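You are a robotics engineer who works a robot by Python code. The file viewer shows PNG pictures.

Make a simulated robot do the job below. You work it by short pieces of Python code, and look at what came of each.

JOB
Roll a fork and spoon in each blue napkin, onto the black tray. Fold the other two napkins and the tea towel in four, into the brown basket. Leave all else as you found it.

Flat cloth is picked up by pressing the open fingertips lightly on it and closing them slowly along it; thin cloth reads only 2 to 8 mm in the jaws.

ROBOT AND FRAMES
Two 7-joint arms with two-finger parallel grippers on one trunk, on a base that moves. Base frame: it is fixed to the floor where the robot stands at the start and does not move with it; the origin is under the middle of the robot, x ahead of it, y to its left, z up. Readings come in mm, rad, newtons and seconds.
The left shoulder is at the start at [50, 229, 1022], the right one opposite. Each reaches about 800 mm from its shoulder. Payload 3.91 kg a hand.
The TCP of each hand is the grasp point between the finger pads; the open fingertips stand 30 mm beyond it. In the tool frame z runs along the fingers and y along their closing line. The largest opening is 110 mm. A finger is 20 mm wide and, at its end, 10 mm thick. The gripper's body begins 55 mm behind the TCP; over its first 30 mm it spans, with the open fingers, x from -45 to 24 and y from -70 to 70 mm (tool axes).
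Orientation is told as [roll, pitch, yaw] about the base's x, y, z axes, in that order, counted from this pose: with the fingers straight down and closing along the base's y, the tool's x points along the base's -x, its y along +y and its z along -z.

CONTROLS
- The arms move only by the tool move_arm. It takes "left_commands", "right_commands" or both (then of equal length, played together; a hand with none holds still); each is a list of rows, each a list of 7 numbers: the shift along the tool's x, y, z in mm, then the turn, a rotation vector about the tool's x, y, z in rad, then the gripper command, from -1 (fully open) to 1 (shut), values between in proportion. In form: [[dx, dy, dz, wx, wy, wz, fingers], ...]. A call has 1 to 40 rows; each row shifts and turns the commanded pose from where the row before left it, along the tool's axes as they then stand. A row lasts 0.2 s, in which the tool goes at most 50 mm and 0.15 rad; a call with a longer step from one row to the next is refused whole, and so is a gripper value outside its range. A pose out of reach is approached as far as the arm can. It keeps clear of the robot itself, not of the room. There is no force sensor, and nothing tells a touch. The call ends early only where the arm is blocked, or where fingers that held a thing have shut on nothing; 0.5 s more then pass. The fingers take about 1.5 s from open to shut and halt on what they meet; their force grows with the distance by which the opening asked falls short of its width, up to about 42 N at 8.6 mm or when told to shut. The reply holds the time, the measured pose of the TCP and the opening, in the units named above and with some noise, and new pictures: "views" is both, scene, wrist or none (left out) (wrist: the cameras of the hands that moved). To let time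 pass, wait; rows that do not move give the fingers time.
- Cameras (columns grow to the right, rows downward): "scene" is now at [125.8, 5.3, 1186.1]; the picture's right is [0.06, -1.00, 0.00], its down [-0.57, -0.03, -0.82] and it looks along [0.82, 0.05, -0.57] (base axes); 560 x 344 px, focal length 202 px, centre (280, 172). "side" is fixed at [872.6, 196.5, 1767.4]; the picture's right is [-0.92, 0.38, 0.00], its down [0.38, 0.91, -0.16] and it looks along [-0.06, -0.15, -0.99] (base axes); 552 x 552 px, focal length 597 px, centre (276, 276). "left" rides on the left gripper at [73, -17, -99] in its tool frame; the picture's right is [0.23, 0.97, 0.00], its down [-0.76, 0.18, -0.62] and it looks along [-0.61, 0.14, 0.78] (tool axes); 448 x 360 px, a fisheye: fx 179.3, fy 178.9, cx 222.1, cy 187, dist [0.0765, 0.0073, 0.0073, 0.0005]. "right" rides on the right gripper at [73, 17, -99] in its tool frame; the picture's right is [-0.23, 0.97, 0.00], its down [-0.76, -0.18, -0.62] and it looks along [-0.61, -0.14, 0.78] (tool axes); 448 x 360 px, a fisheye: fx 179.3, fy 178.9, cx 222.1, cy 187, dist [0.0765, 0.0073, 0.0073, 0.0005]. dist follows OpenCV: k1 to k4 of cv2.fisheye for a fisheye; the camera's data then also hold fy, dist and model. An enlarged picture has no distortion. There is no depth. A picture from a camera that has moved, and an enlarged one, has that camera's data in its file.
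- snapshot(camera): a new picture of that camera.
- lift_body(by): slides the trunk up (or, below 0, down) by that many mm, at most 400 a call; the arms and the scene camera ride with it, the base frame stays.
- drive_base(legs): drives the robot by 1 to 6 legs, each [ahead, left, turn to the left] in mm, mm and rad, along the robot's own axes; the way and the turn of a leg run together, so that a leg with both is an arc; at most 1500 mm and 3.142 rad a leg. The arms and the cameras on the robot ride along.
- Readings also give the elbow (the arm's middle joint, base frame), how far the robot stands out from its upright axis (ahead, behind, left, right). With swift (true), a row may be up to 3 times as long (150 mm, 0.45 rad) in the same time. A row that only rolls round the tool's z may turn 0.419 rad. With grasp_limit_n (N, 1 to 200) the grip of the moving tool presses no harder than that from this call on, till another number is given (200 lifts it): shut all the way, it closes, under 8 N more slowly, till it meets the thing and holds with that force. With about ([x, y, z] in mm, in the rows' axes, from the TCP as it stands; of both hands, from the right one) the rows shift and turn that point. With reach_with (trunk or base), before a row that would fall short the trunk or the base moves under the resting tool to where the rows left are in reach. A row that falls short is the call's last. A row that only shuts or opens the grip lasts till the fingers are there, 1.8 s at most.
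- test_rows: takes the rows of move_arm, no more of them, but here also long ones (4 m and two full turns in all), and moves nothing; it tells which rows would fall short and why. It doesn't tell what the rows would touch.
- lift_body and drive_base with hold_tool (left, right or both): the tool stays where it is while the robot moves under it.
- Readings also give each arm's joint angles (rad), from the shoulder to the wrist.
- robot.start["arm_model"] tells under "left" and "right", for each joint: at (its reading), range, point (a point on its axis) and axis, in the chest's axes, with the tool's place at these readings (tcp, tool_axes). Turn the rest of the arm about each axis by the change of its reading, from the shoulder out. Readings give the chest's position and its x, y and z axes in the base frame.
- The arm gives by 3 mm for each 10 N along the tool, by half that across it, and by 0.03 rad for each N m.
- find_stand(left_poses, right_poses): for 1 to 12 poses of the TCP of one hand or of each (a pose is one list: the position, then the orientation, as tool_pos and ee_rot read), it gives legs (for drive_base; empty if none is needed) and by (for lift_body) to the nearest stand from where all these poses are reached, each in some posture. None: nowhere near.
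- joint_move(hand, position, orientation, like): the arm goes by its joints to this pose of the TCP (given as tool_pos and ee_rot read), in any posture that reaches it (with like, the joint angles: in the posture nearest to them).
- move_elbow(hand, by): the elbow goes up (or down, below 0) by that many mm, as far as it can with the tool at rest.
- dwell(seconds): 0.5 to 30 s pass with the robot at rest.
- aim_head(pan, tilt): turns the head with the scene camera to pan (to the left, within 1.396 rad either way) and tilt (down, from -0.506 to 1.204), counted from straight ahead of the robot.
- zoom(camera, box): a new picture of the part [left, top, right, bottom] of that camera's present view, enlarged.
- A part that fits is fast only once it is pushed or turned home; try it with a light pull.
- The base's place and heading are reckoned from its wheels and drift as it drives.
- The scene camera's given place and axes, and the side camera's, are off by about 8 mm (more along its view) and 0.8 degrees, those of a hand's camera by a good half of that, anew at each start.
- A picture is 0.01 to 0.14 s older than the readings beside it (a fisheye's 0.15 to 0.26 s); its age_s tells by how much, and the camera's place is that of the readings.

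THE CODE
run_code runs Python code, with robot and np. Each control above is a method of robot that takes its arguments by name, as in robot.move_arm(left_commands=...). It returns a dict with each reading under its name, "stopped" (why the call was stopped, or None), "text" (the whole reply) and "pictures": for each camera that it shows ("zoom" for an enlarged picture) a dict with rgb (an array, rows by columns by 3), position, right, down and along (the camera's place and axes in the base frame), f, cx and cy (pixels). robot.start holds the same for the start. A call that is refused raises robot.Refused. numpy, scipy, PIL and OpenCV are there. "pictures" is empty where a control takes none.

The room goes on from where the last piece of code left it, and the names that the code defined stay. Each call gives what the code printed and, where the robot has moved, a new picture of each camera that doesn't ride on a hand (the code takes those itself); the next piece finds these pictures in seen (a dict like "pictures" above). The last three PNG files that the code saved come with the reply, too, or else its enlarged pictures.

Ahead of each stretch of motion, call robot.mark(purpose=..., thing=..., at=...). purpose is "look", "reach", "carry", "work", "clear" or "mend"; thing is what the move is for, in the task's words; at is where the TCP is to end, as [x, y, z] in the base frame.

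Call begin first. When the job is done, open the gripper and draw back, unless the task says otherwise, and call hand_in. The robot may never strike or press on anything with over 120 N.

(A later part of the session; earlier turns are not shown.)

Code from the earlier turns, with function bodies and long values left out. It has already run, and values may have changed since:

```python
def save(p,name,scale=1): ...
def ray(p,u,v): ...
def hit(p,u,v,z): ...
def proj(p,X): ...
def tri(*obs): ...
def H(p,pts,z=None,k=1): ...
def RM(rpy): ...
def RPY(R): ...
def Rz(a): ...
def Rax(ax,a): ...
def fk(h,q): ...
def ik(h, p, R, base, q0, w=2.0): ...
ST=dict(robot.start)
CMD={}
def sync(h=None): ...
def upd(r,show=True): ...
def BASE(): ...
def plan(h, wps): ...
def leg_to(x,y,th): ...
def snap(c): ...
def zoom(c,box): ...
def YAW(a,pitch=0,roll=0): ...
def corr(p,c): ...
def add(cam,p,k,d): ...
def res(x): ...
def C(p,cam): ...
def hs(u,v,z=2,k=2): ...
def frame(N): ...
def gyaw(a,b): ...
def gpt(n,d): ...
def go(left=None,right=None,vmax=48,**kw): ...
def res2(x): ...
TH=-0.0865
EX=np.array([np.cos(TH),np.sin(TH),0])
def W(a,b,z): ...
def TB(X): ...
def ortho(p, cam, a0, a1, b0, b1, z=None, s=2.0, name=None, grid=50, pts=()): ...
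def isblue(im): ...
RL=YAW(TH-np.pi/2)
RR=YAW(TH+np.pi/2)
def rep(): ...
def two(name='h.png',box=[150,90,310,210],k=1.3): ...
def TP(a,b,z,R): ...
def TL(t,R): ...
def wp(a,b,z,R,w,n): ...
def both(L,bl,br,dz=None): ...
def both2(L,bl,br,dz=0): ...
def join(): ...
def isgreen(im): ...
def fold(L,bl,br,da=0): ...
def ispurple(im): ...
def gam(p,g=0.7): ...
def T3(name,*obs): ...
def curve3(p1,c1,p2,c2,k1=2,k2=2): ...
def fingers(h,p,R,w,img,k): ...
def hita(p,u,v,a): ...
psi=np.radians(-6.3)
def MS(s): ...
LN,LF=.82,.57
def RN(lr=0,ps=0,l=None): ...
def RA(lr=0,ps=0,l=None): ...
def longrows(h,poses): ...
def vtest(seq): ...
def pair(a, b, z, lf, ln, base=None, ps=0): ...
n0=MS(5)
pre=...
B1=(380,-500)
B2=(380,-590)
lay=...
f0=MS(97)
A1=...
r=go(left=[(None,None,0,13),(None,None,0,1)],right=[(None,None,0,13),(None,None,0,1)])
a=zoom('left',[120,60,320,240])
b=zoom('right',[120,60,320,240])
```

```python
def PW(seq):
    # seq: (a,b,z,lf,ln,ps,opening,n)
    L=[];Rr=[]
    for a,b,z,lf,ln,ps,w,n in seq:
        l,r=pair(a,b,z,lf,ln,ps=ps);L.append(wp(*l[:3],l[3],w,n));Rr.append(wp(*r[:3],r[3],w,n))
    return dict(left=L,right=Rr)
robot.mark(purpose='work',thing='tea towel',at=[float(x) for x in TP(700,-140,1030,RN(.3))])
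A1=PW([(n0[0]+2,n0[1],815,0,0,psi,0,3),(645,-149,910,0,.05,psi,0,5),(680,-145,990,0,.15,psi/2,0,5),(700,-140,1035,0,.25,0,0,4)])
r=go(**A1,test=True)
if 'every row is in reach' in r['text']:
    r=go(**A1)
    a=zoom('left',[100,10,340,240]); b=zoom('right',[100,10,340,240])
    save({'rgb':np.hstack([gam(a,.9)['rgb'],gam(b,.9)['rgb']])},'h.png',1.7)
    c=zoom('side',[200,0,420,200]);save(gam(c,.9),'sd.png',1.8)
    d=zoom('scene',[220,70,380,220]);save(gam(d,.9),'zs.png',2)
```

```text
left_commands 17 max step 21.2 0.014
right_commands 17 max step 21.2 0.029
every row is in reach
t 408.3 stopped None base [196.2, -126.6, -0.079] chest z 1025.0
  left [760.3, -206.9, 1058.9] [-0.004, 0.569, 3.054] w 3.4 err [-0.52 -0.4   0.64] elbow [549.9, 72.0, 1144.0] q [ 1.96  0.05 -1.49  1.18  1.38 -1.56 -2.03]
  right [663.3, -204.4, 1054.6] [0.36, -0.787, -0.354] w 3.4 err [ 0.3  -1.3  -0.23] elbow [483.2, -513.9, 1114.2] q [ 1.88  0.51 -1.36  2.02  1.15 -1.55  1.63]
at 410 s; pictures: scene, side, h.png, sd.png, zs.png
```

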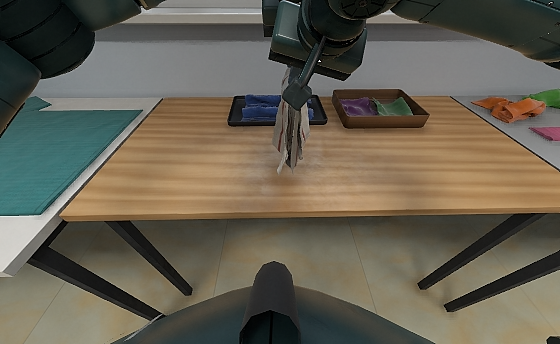

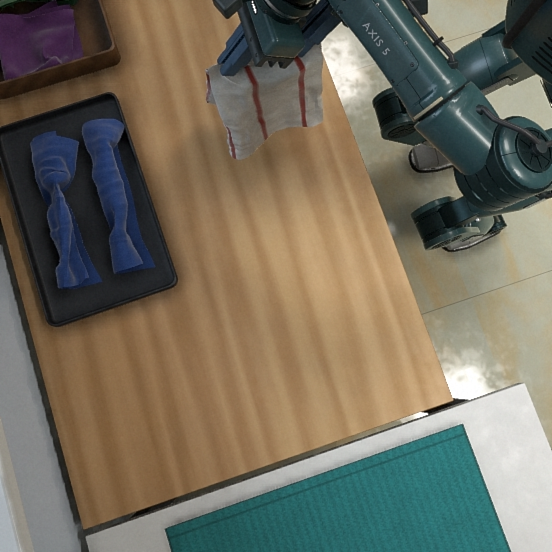

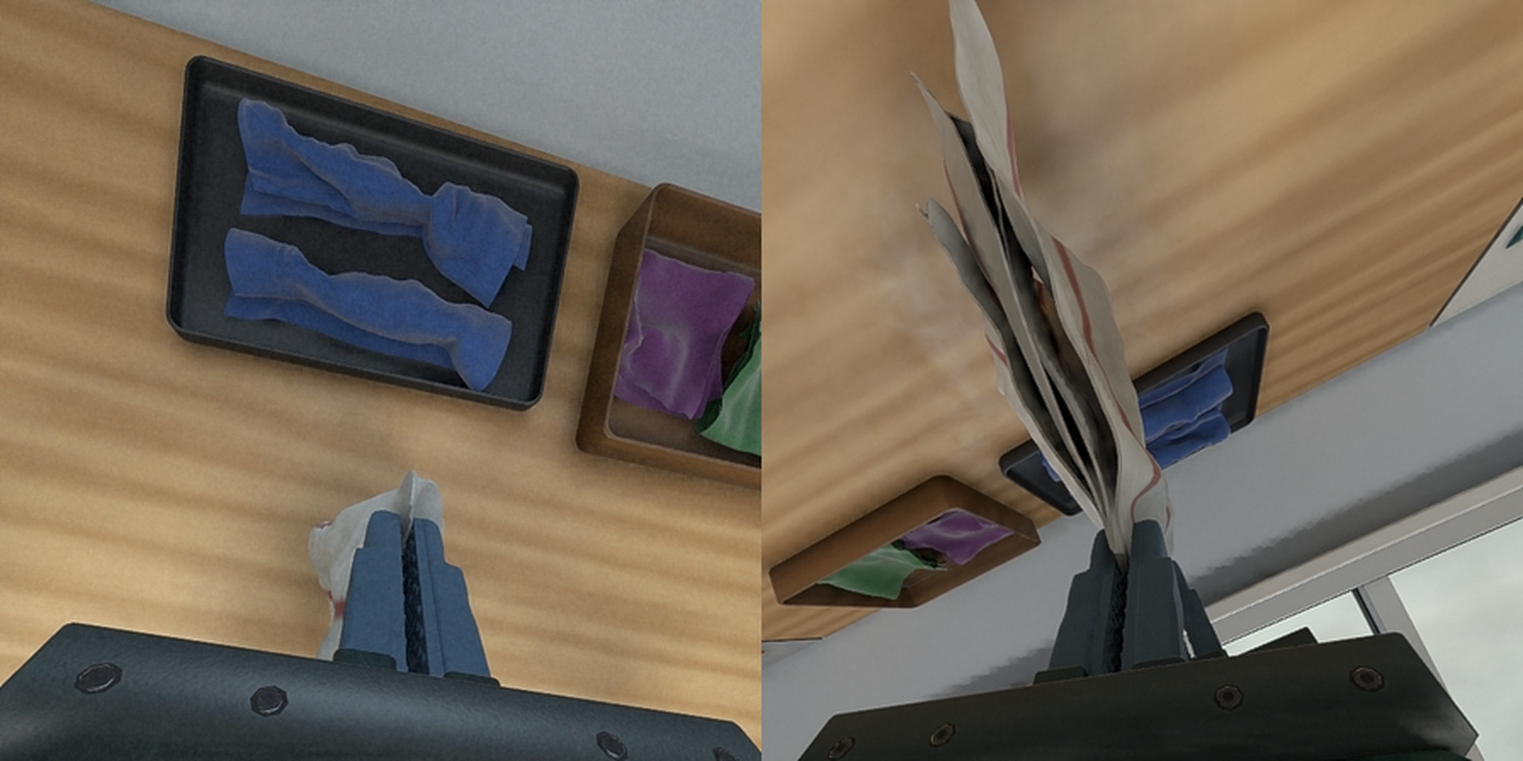

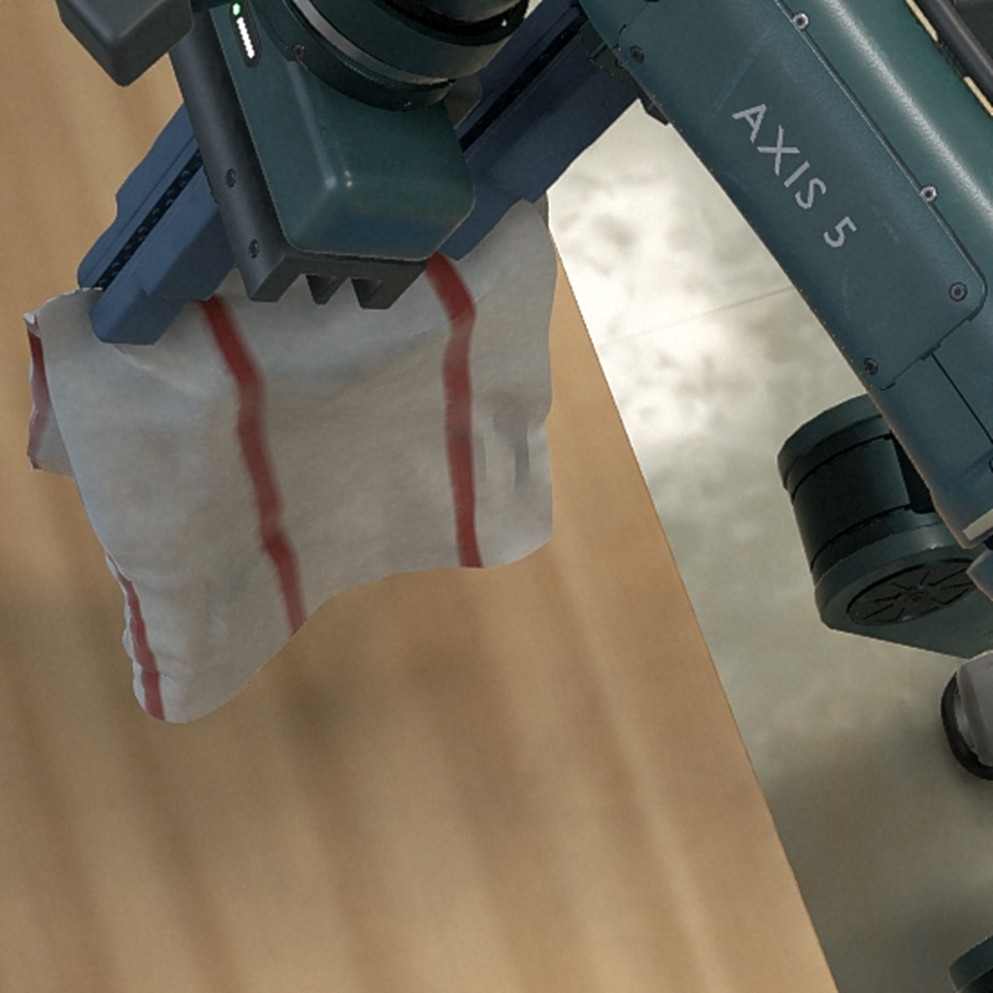

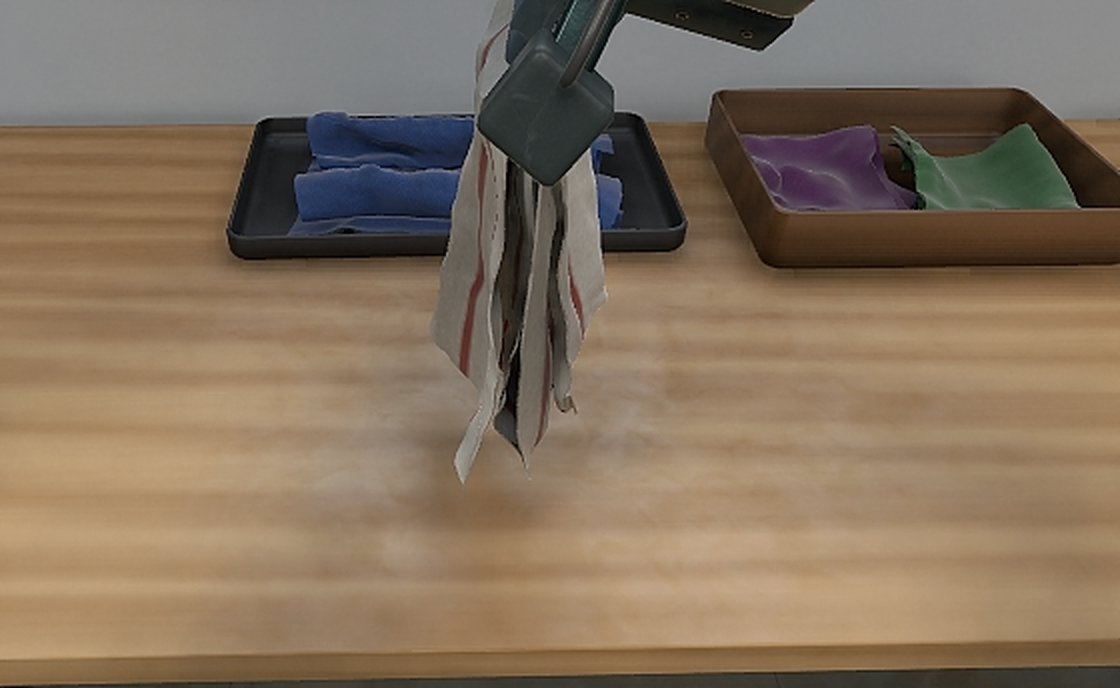

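```python
b2=zoom('right',[110,0,240,130]);save(gam(b2,.8),'zr.png',2)
d2=zoom('scene',[265,125,315,180]);save(gam(d2,.85),'zs.png',2)
R24=C(b,'right');S24=C(d,'scene');D24=C(c,'side');L24=C(a,'left');o=761.6
T3('outerL near',(S24,463,483,2),(D24,552,540,1.8))
T3('outerL stripe1',(S24,465,374,2),(D24,470,567,1.8))
T3('outerL stripe2',(S24,465,374,2),(D24,298,630,1.8))
T3('outerL far',(S24,431,335,2),(D24,165,722,1.8))
T3('innerR near',(S24,529,478,2),(R24,912-o,72,1.7))
T3('outerR tip',(S24,576,412,2),(R24,919-o,203,1.7))
T3('innerL near',(S24,520,455,2),(R24,945-o,110,1.7))
T3('outerR far',(S24,607,297,2),(R24,1000-o,392,1.7))
for h in('left','right'): print(h,TB(np.array(ST[h+'_tool_pos'])+30*CMD[h][1][:,2]))
```

```text
outerL near [ 646.6 -111.4  845.5] [0.4, 0.4]
outerL stripe1 [ 686.1 -105.1  878.2] [8.2, 8.2]
outerL stripe2 [ 744.3 -111.   836. ] [1.6, 1.6]
outerL far [799.4 -92.4 825.4] [1.6, 1.6]
innerR near [ 680.3 -146.6  816.2] [0.6, 0.6]
outerR tip [ 693.5 -169.6  851.5] [1.1, 1.1]
innerL near [ 689.3 -141.4  824.7] [0.9, 0.9]
outerR far [ 816.7 -202.5  842.3] [1.5, 1.5]
left [ 791.52 -140.44 1033.64]
right [ 700.41 -141.27 1034.77]
at 410 s; pictures: zr.png, zs.png
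```

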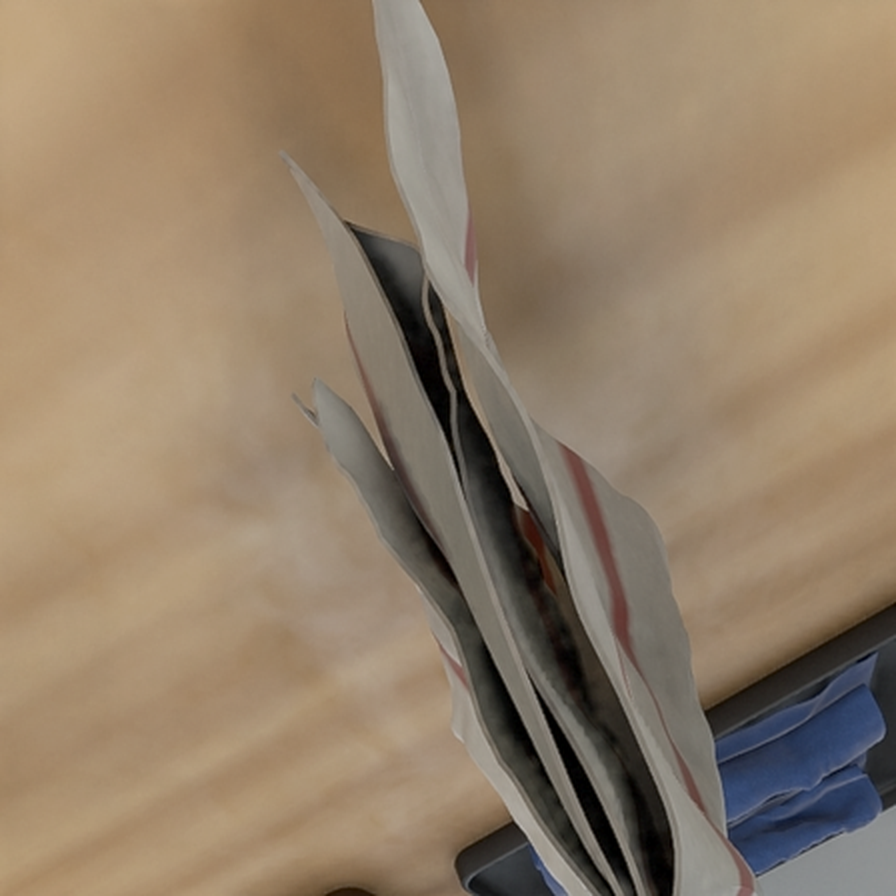

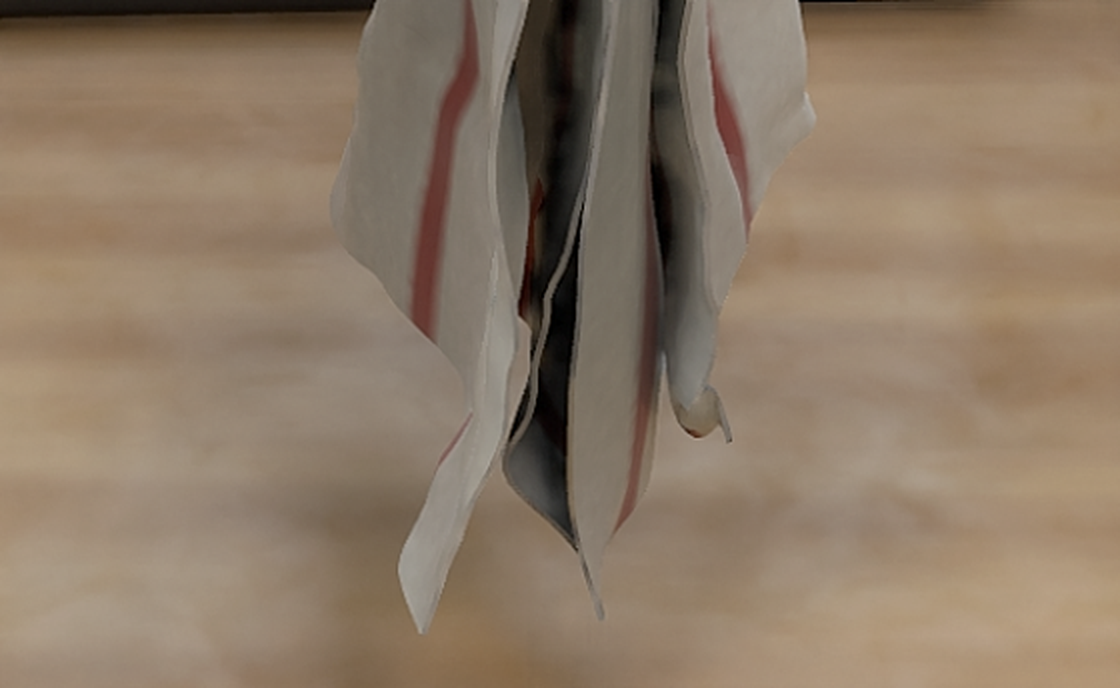

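```python
B1=(380,-460);B2=(380,-590)
lay=[pair(900,-262,1070,.35,.6,B1),pair(1018,-270,1045,.45,.7,B1),pair(1018,-272,1005,.45,.7,B1),pair(1018,-402,1005,.45,.7,B2),pair(1018,-475,940,.3,.65,B2),pair(1018,-532,880,.25,.6,B2),pair(1018,-572,828,.2,.6,B2),pair(1018,-595,838,.1,.5,B2)]
vtest(lay)
lay2=[pair(900,-262,1070,.35,.6,B1),pair(1018,-270,1045,.45,.7,B1),pair(1018,-272,1005,.45,.7,B1)]+[pair(*x,(380,-620)) for x in[(1018,-432,1000,.45,.7),(1018,-485,935,.35,.65),(1018,-532,880,.3,.6),(1018,-572,828,.25,.6),(1018,-595,838,.15,.5)]]
vtest(lay2)
```

```text
left hand would fall short: row 2, 7, 8 (row 2: the arm would meet the other arm; short by 5.0 mm and 0.0 rad; no clear posture reaches the last pose from here; it does with the base 71.0 mm ahead and -71.0 to the left; it does with the tool turned by [-0.052, -0.524, -0.052] rad about the base axes; with reach_with the robot looks for a place from which the rows are in reach)
left hand would fall short: row 2 (row 2: the arm would meet the other arm; short by 5.0 mm and 0.0 rad; another posture of the arm reaches the last pose; with reach_with the robot looks for a place from which the rows are in reach)
at 410 s; pictures: scene, side
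```

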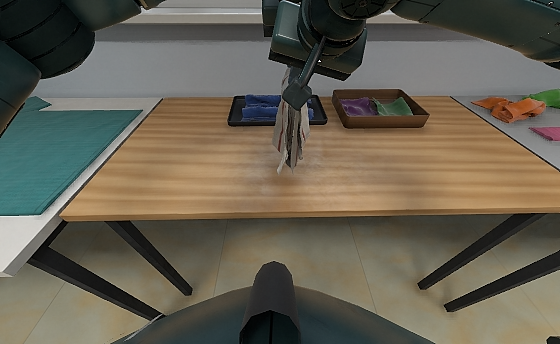

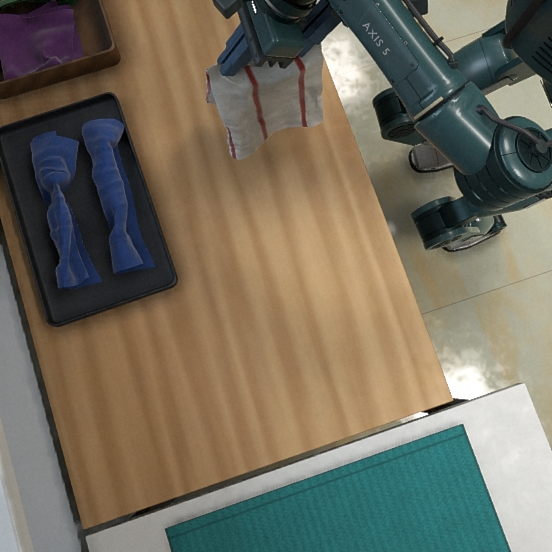

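```python
B2=(380,-620)
lay2=[pair(900,-262,1075,.35,.68,B1),pair(1018,-270,1045,.38,.78,B1),pair(1018,-272,1005,.38,.78,B1)]+[pair(*x,B2) for x in[(1018,-432,1000,.38,.78),(1018,-485,935,.33,.7),(1018,-532,880,.3,.65),(1018,-572,828,.25,.6),(1018,-595,838,.15,.5)]]
vtest(lay2)
bn=TB([*ST['robot x, y, heading'][:2],0])
robot.mark(purpose='carry',thing='tea towel',at=[float(x) for x in TP(900,-262,1075,RN(.68))])
A1=PW([(900-380+bn[0],-262+460+bn[1],1075,.35,.68,0,0,10)])
r=go(**A1,test=True)
if 'every row is in reach' in r['text']:
    r=go(**A1,show=False)
    t=W(*B1,0); r=robot.drive_base(legs=[leg_to(t[0],t[1],TH)]); upd(r,False); sync(); print(r['stopped'],ST['robot x, y, heading'],TB([*ST['robot x, y, heading'][:2],0]))
    for h in('left','right'): print(h,TB(np.array(ST[h+'_tool_pos'])+30*CMD[h][1][:,2]),ST[h+'_grip_width'])
    a=zoom('left',[80,10,360,240]); b=zoom('right',[60,0,340,240])
    save({'rgb':np.hstack([gam(a,.9)['rgb'],gam(b,.9)['rgb']])},'h.png',1.7)
    c=zoom('side',[0,0,240,220]);save(gam(c,.9),'sd.png',1.8)
    d=zoom('scene',[130,70,370,220]);save(gam(d,.9),'zs.png',2)
```

```text
every row is in reach
left_commands 10 max step 22.5 0.035
right_commands 10 max step 22.5 0.043
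every row is in reach
None [340.4, -491.3, -0.08] [ 381.57 -460.06    0.  ]
left [ 990.96 -264.78 1073.27] 3.4
right [ 901.71 -265.3  1074.5 ] 3.4
at 417 s; pictures: scene, side, h.png, sd.png, zs.png
```

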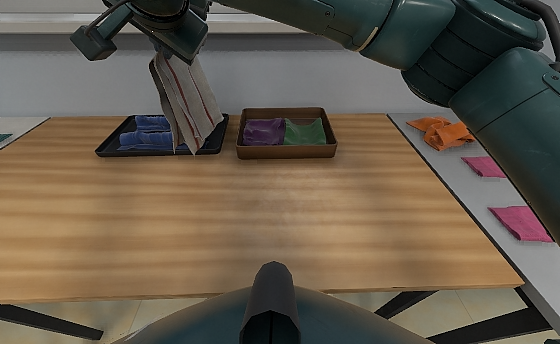

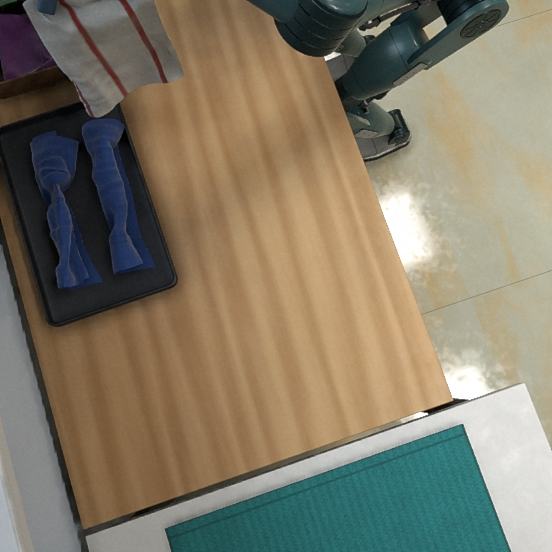

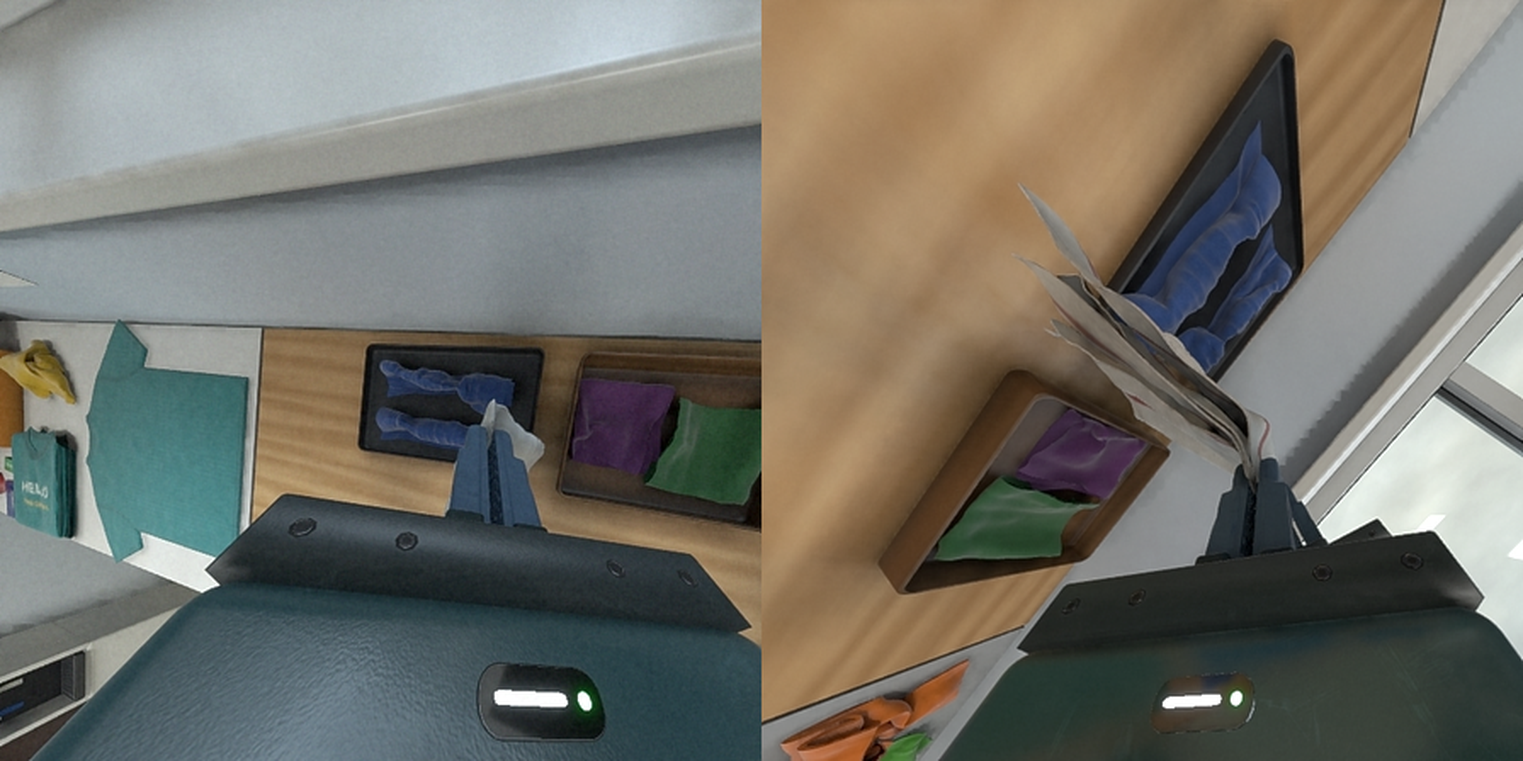

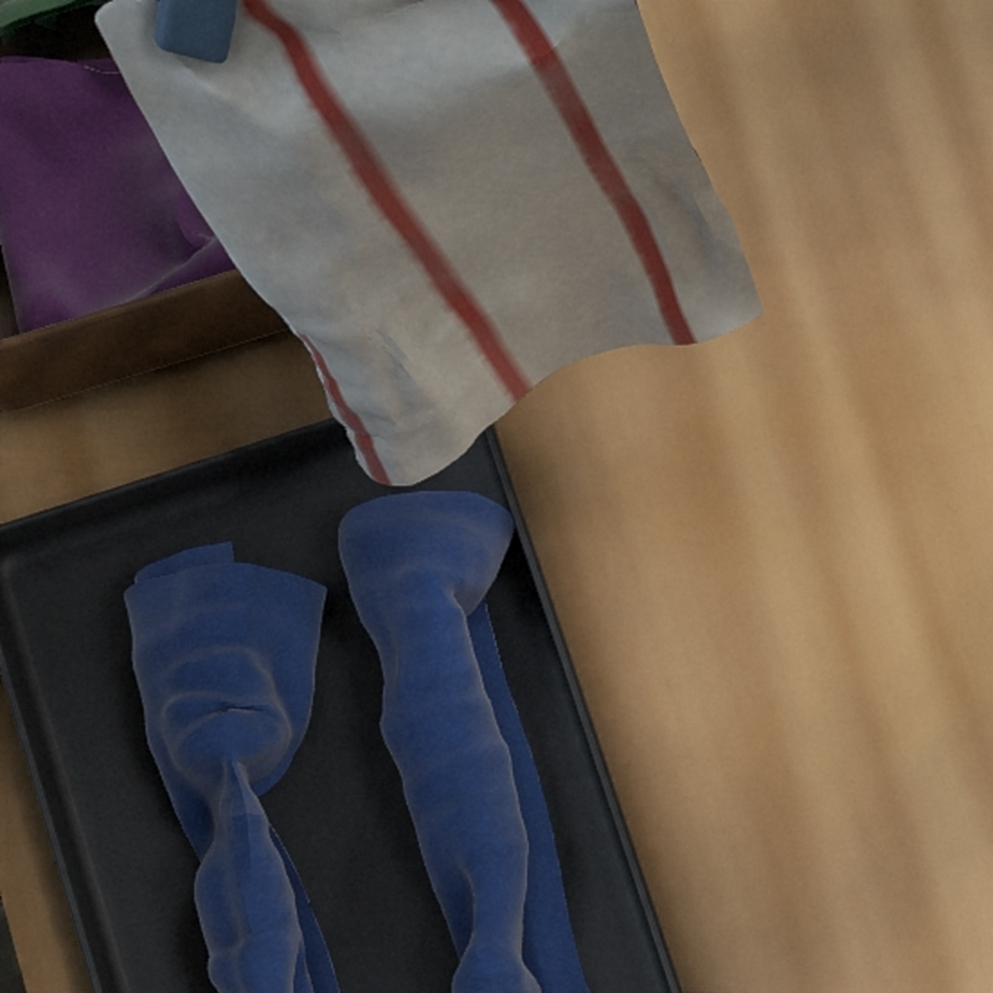

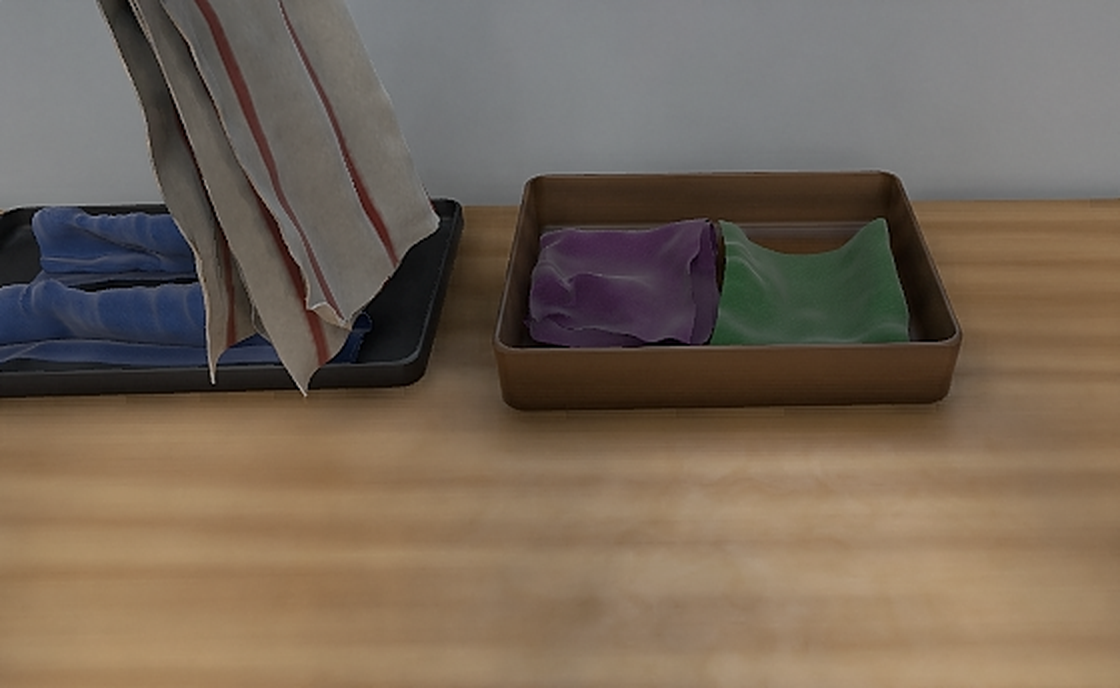

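```python
L25=C(a,'left');R25=C(b,'right');S25=C(d,'scene');D25=C(c,'side');o=761.6
T3('outerL near',(S25,213,384,2),(R25,1019-o,183,1.7),(D25,763,312,1.8))
T3('innerR near',(S25,305,396,2),(R25,1016-o,255,1.7))
T3('R tube end',(S25,440,225,2),(L25,543,452,1.7))
T3('R tube end',(S25,440,225,2),(R25,1135-o,415,1.7))
print('L tube',[np.round(TB(hit(D25,392/1.8,486/1.8,z))) for z in(865,880)])
for n,(u,v) in dict(NL=(497,347),NR=(958,340),FL=(530,177),FR=(890,172)).items(): print(n,np.round(TB(hit(S25,u/2,v/2,835)),1))
T3('rimNL',(S25,497,345,2),(L25,560,490,1.7));T3('rimFL',(S25,530,178,2),(L25,590,354,1.7))
e=zoom('scene',[230,0,330,60]);save(e,'a.png',2);E25=C(e,'scene')
SS=C(seen['scene'],'scene')
# sill: intersect planes of the same edge in two cameras (edge runs along b)
def edge_az(p1,uv1,p2,uv2):
    o1,d1=ray(p1,*uv1);o2,d2=ray(p2,*uv2);o1,d1,o2,d2=[np.array([x@EX,x[2]]) for x in(o1,d1,o2,d2)]
    t=np.linalg.solve(np.array([d1,-d2]).T,o2-o1);return o1+t[0]*d1
print(edge_az(L25,(380/1.7,179/1.7),SS,(280,33)),edge_az(L25,(380/1.7,115/1.7),SS,(280,21)))
```

```text
outerL near [ 846.1 -233.6  886.1] [0.7, 5.2, 5.5]
innerR near [ 876.7 -262.2  855.1] [2.3, 2.3]
R tube end [1006.6 -307.5  880.2] [3.1, 3.1]
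R tube end [1005.7 -310.4  880.6] [0.9, 0.9]
L tube [array([ 998., -215.,  865.]), array([ 996., -207.,  880.])]
NL [ 944.7 -348.1  835. ]
NR [ 951.5 -624.5  835. ]
FL [1161.8 -340.5  835. ]
FR [1170.4 -617.4  835. ]
rimNL [ 954.  -345.   829.3] [0.9, 0.9]
rimFL [1163.8 -342.4  834.2] [2.5, 2.5]
[1170.86 1055.08] [1173.92 1081.7 ]
at 417 s; pictures: a.png
```

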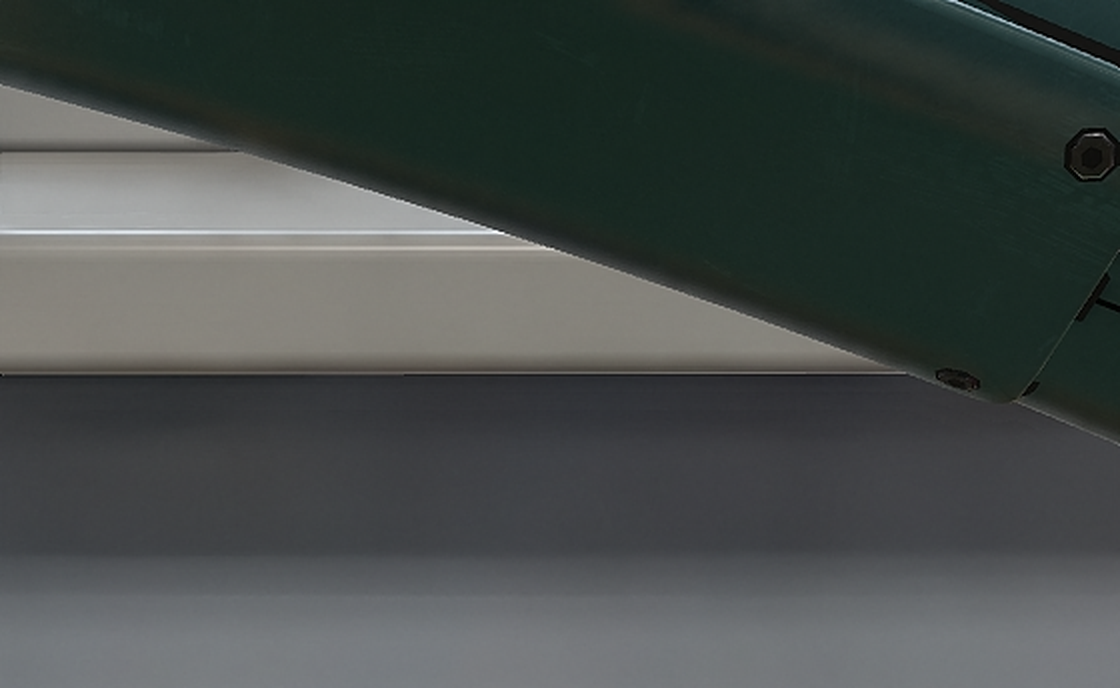

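```python
B1=(381,-528);B2=(381,-625)
d1=[(930,-265,1075,.35,.68),(1020,-280,1042,.36,.78),(1020,-284,1026,.36,.78),(1020,-297,1004,.36,.78)]
d2=[(1020,-394,1004,.36,.78),(1020,-455,955,.33,.72),(1020,-515,895,.3,.65),(1020,-560,845,.28,.62),(1020,-575,826,.28,.62),(1020,-598,836,.2,.55)]
vtest([pair(902,-265,1075,.35,.68,B1)]+[pair(*x,B1) for x in d1]+[pair(*x,B2) for x in d2])
```

```text
left hand would fall short: row 11 (row 11: the arm is stretched; short by 11.0 mm and 0.035 rad; no clear posture reaches the last pose from here; it does with the base 100.0 mm ahead and 0.0 to the left; it does with the tool turned by [-0.052, -0.506, -0.105] rad about the base axes; with reach_with the robot looks for a place from which the rows are in reach)
at 417 s; pictures: scene, side
```

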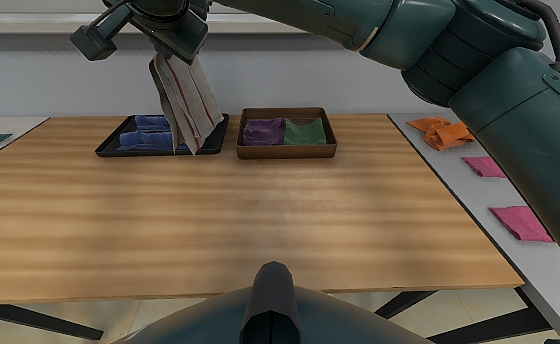

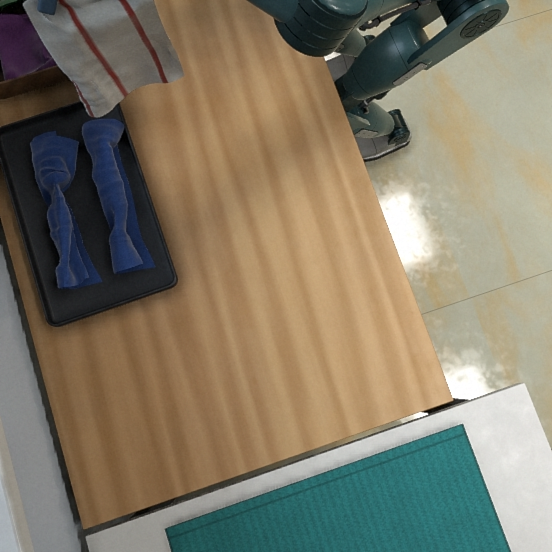

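```python
B1=(385,-536);B2=(385,-636)
robot.mark(purpose='carry',thing='tea towel',at=[float(x) for x in TP(1020,-297,1004,RN(.78))])
t=W(*B1,0); r=robot.drive_base(legs=[leg_to(t[0],t[1],TH)],hold_tool='both'); upd(r,False); sync(); print(r['stopped'],TB([*ST['robot x, y, heading'][:2],0]))
A1=PW([(985,-274,1062,.36,.75,0,0,4),(1020,-281,1036,.36,.78,0,0,3),(1020,-285,1022,.36,.78,0,0,2),(1020,-297,1004,.36,.78,0,0,3)])
r=go(**A1,test=True)
def look():
    global a,b,c,d
    for h in('left','right'): print(h,np.round(TB(np.array(ST[h+'_tool_pos'])+30*CMD[h][1][:,2]),1),ST[h+'_grip_width'])
    a=zoom('left',[100,50,360,250]); b=zoom('right',[60,10,320,240])
    save({'rgb':np.hstack([gam(a,.8)['rgb'],gam(b,.8)['rgb']])},'h.png',1.7)
    c=zoom('side',[0,0,170,170]);save(gam(c,.8),'sd.png',1.6)
    u,v=proj(C(snap('scene'),'scene'),W(1040,-430,860))[0]
    d=zoom('scene',[u-85,v-55,u+85,v+50]);save(gam(d,.8),'zs.png',2)
if 'every row is in reach' in r['text']:
    r=go(**A1,show=False); look()
```

```text
None [ 379.44 -481.82    0.  ]
left_commands 12 max step 26.0 0.003
right_commands 12 max step 25.0 0.018
every row is in reach
left [1111.6 -297.3 1002.3] 3.4
right [1019.3 -297.3 1003.6] 3.4
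at 423 s; pictures: scene, side, h.png, sd.png, zs.png
```

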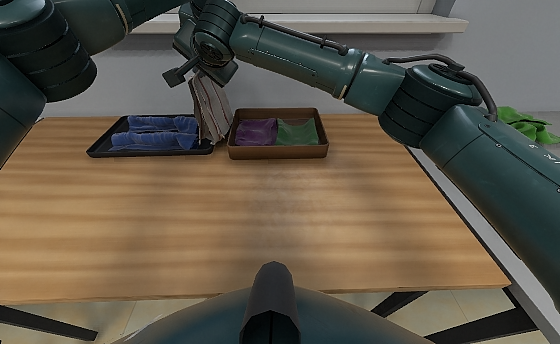

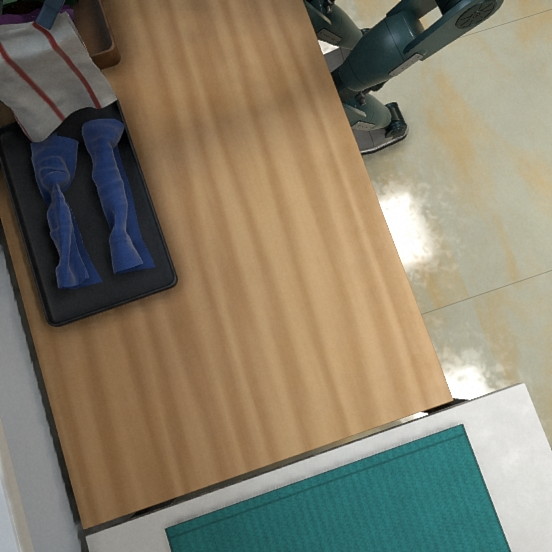

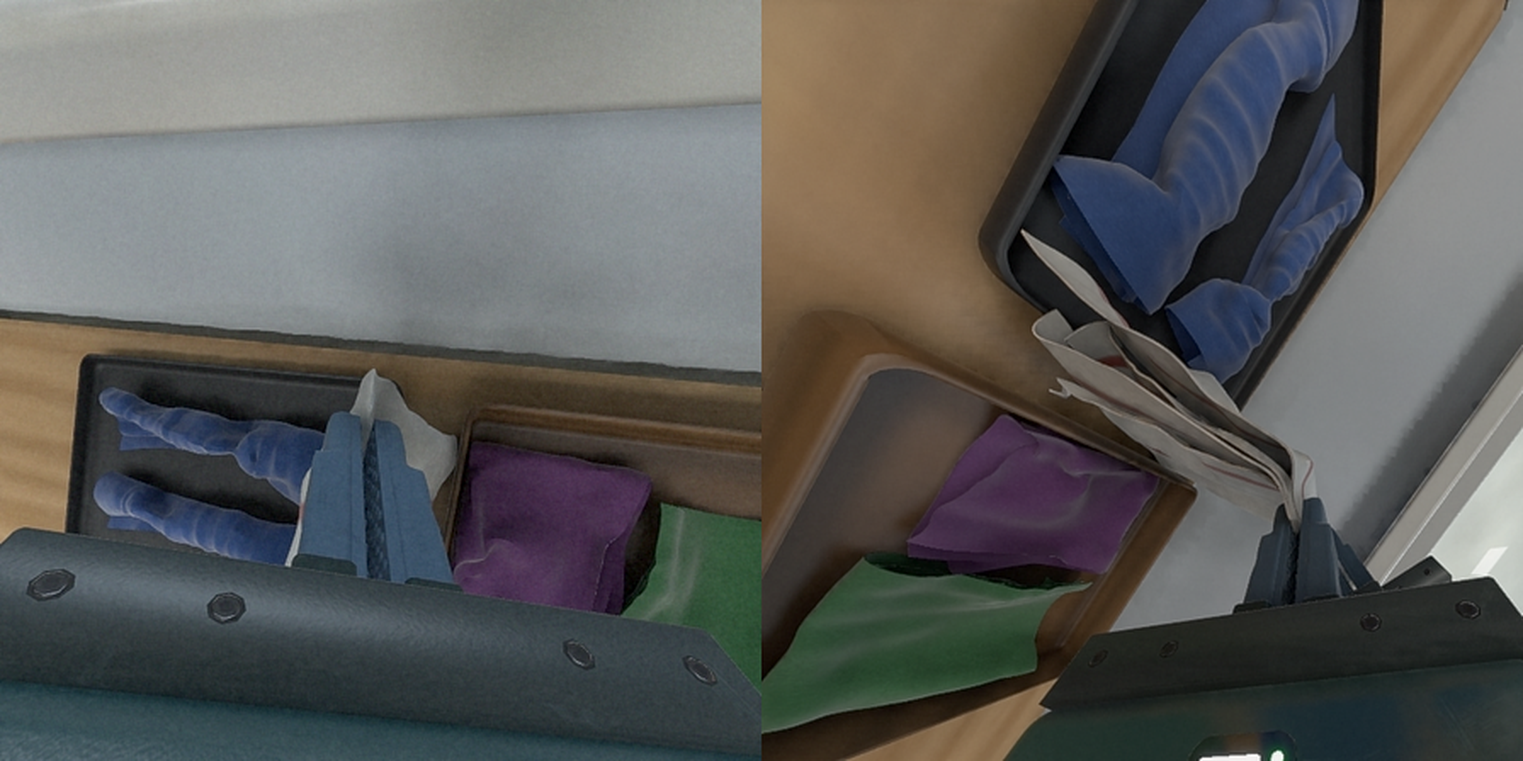

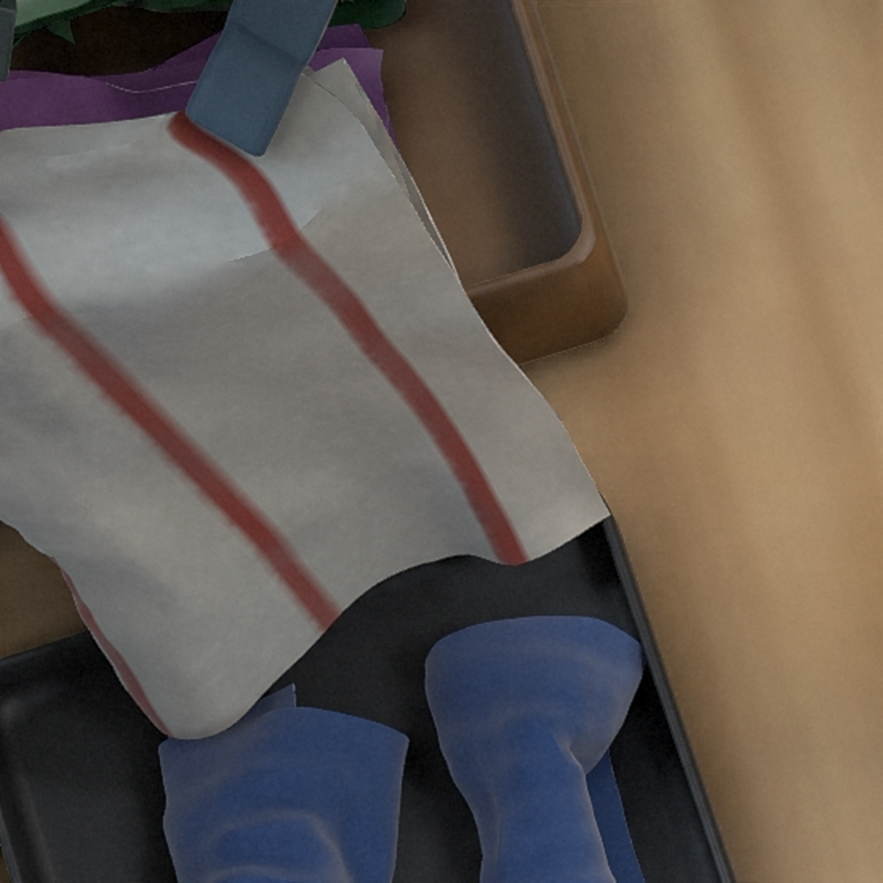

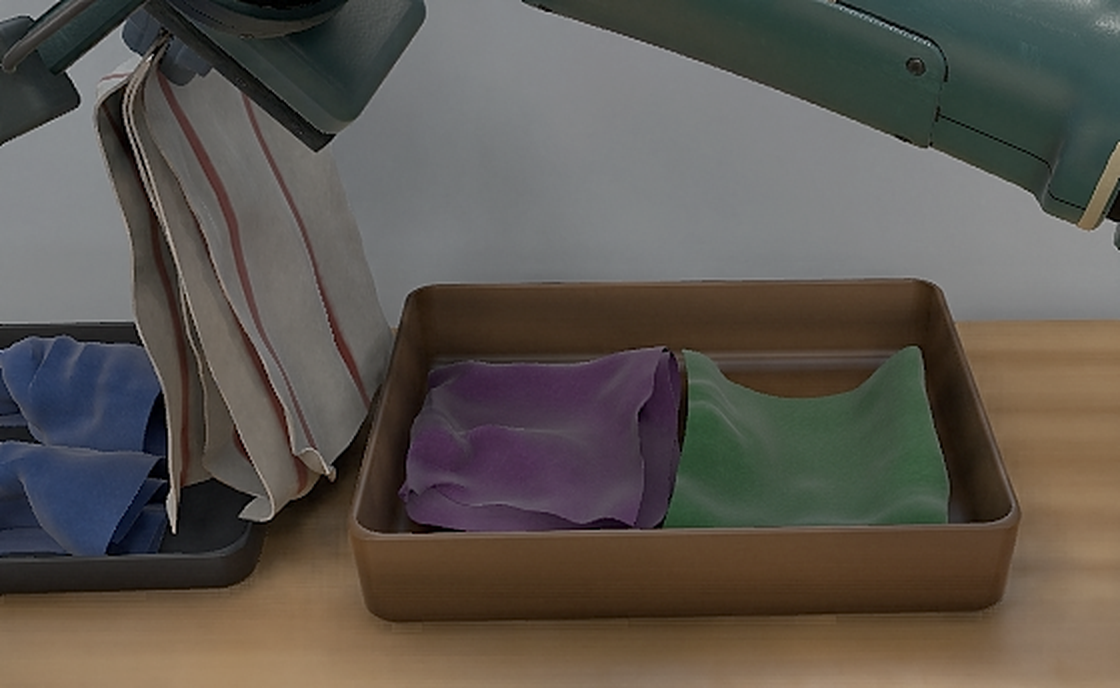

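```python
B2=(386,-600)
def pair(a,b,z,lf,ln,base=None,ps=0,dl=0):
    d=np.zeros(2) if base is None else TB([*ST['robot x, y, heading'][:2],0])[:2]-np.array(base)
    u=np.array([np.cos(ps),np.sin(ps)]);n=np.array([a,b])+d;f=n+92*u
    return ((f[0],f[1],z-2,RA(lf,ps,LF+dl)),(n[0],n[1],z,RN(ln,ps,LN+dl)))
for lf,dl in((.2,0),(.1,0),(.15,.05)):
    print(lf,dl)
    vtest([pair(1017,-300,992,.36,.78),pair(1024,-418,992,.36,.78,B2),pair(1020,-465,945,.3,.72,B2),pair(1019,-518,890,.22,.65,B2,dl=dl/2),pair(1018,-558,845,lf,.6,B2,dl=dl),pair(1018,-572,826,lf,.6,B2,dl=dl)])
```

```text
0.2 0
every row is in reach
0.1 0
every row is in reach
0.15 0.05
every row is in reach
at 423 s; pictures: scene, side
```

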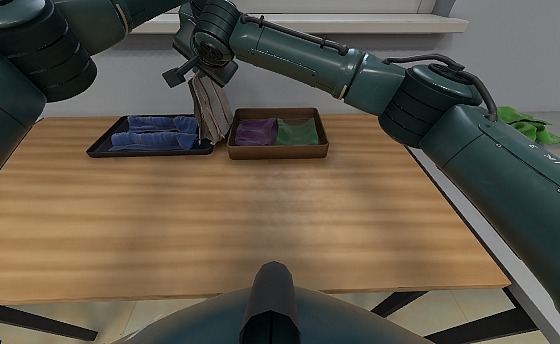

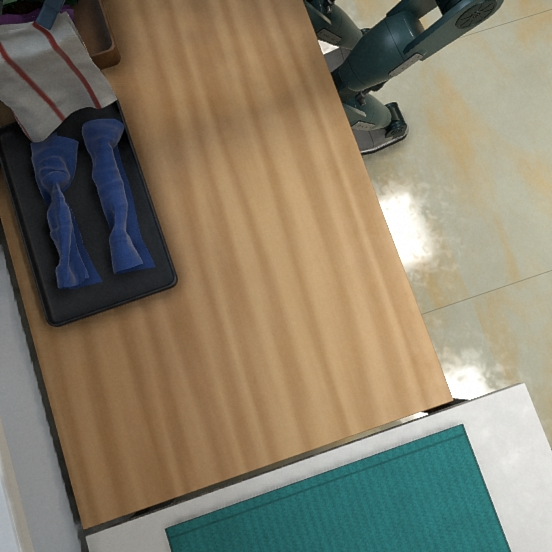

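```python
robot.mark(purpose='carry',thing='tea towel',at=[float(x) for x in TP(1018,-572,826,RN(.6))])
r=go(**PW([(1017,-303,989,.36,.78,0,0,2)]),show=False)
t=W(385,-598,0); r=robot.drive_base(legs=[leg_to(t[0],t[1],ST['robot x, y, heading'][2])]); upd(r,False); sync(); print(r['stopped'],TB([*ST['robot x, y, heading'][:2],0]))
look()
```

```text
None [ 386.67 -598.73    0.  ]
left [1114.  -420.3  987.6] 3.4
right [1022.3 -420.5  989.2] 3.4
at 426 s; pictures: scene, side, h.png, sd.png, zs.png
```

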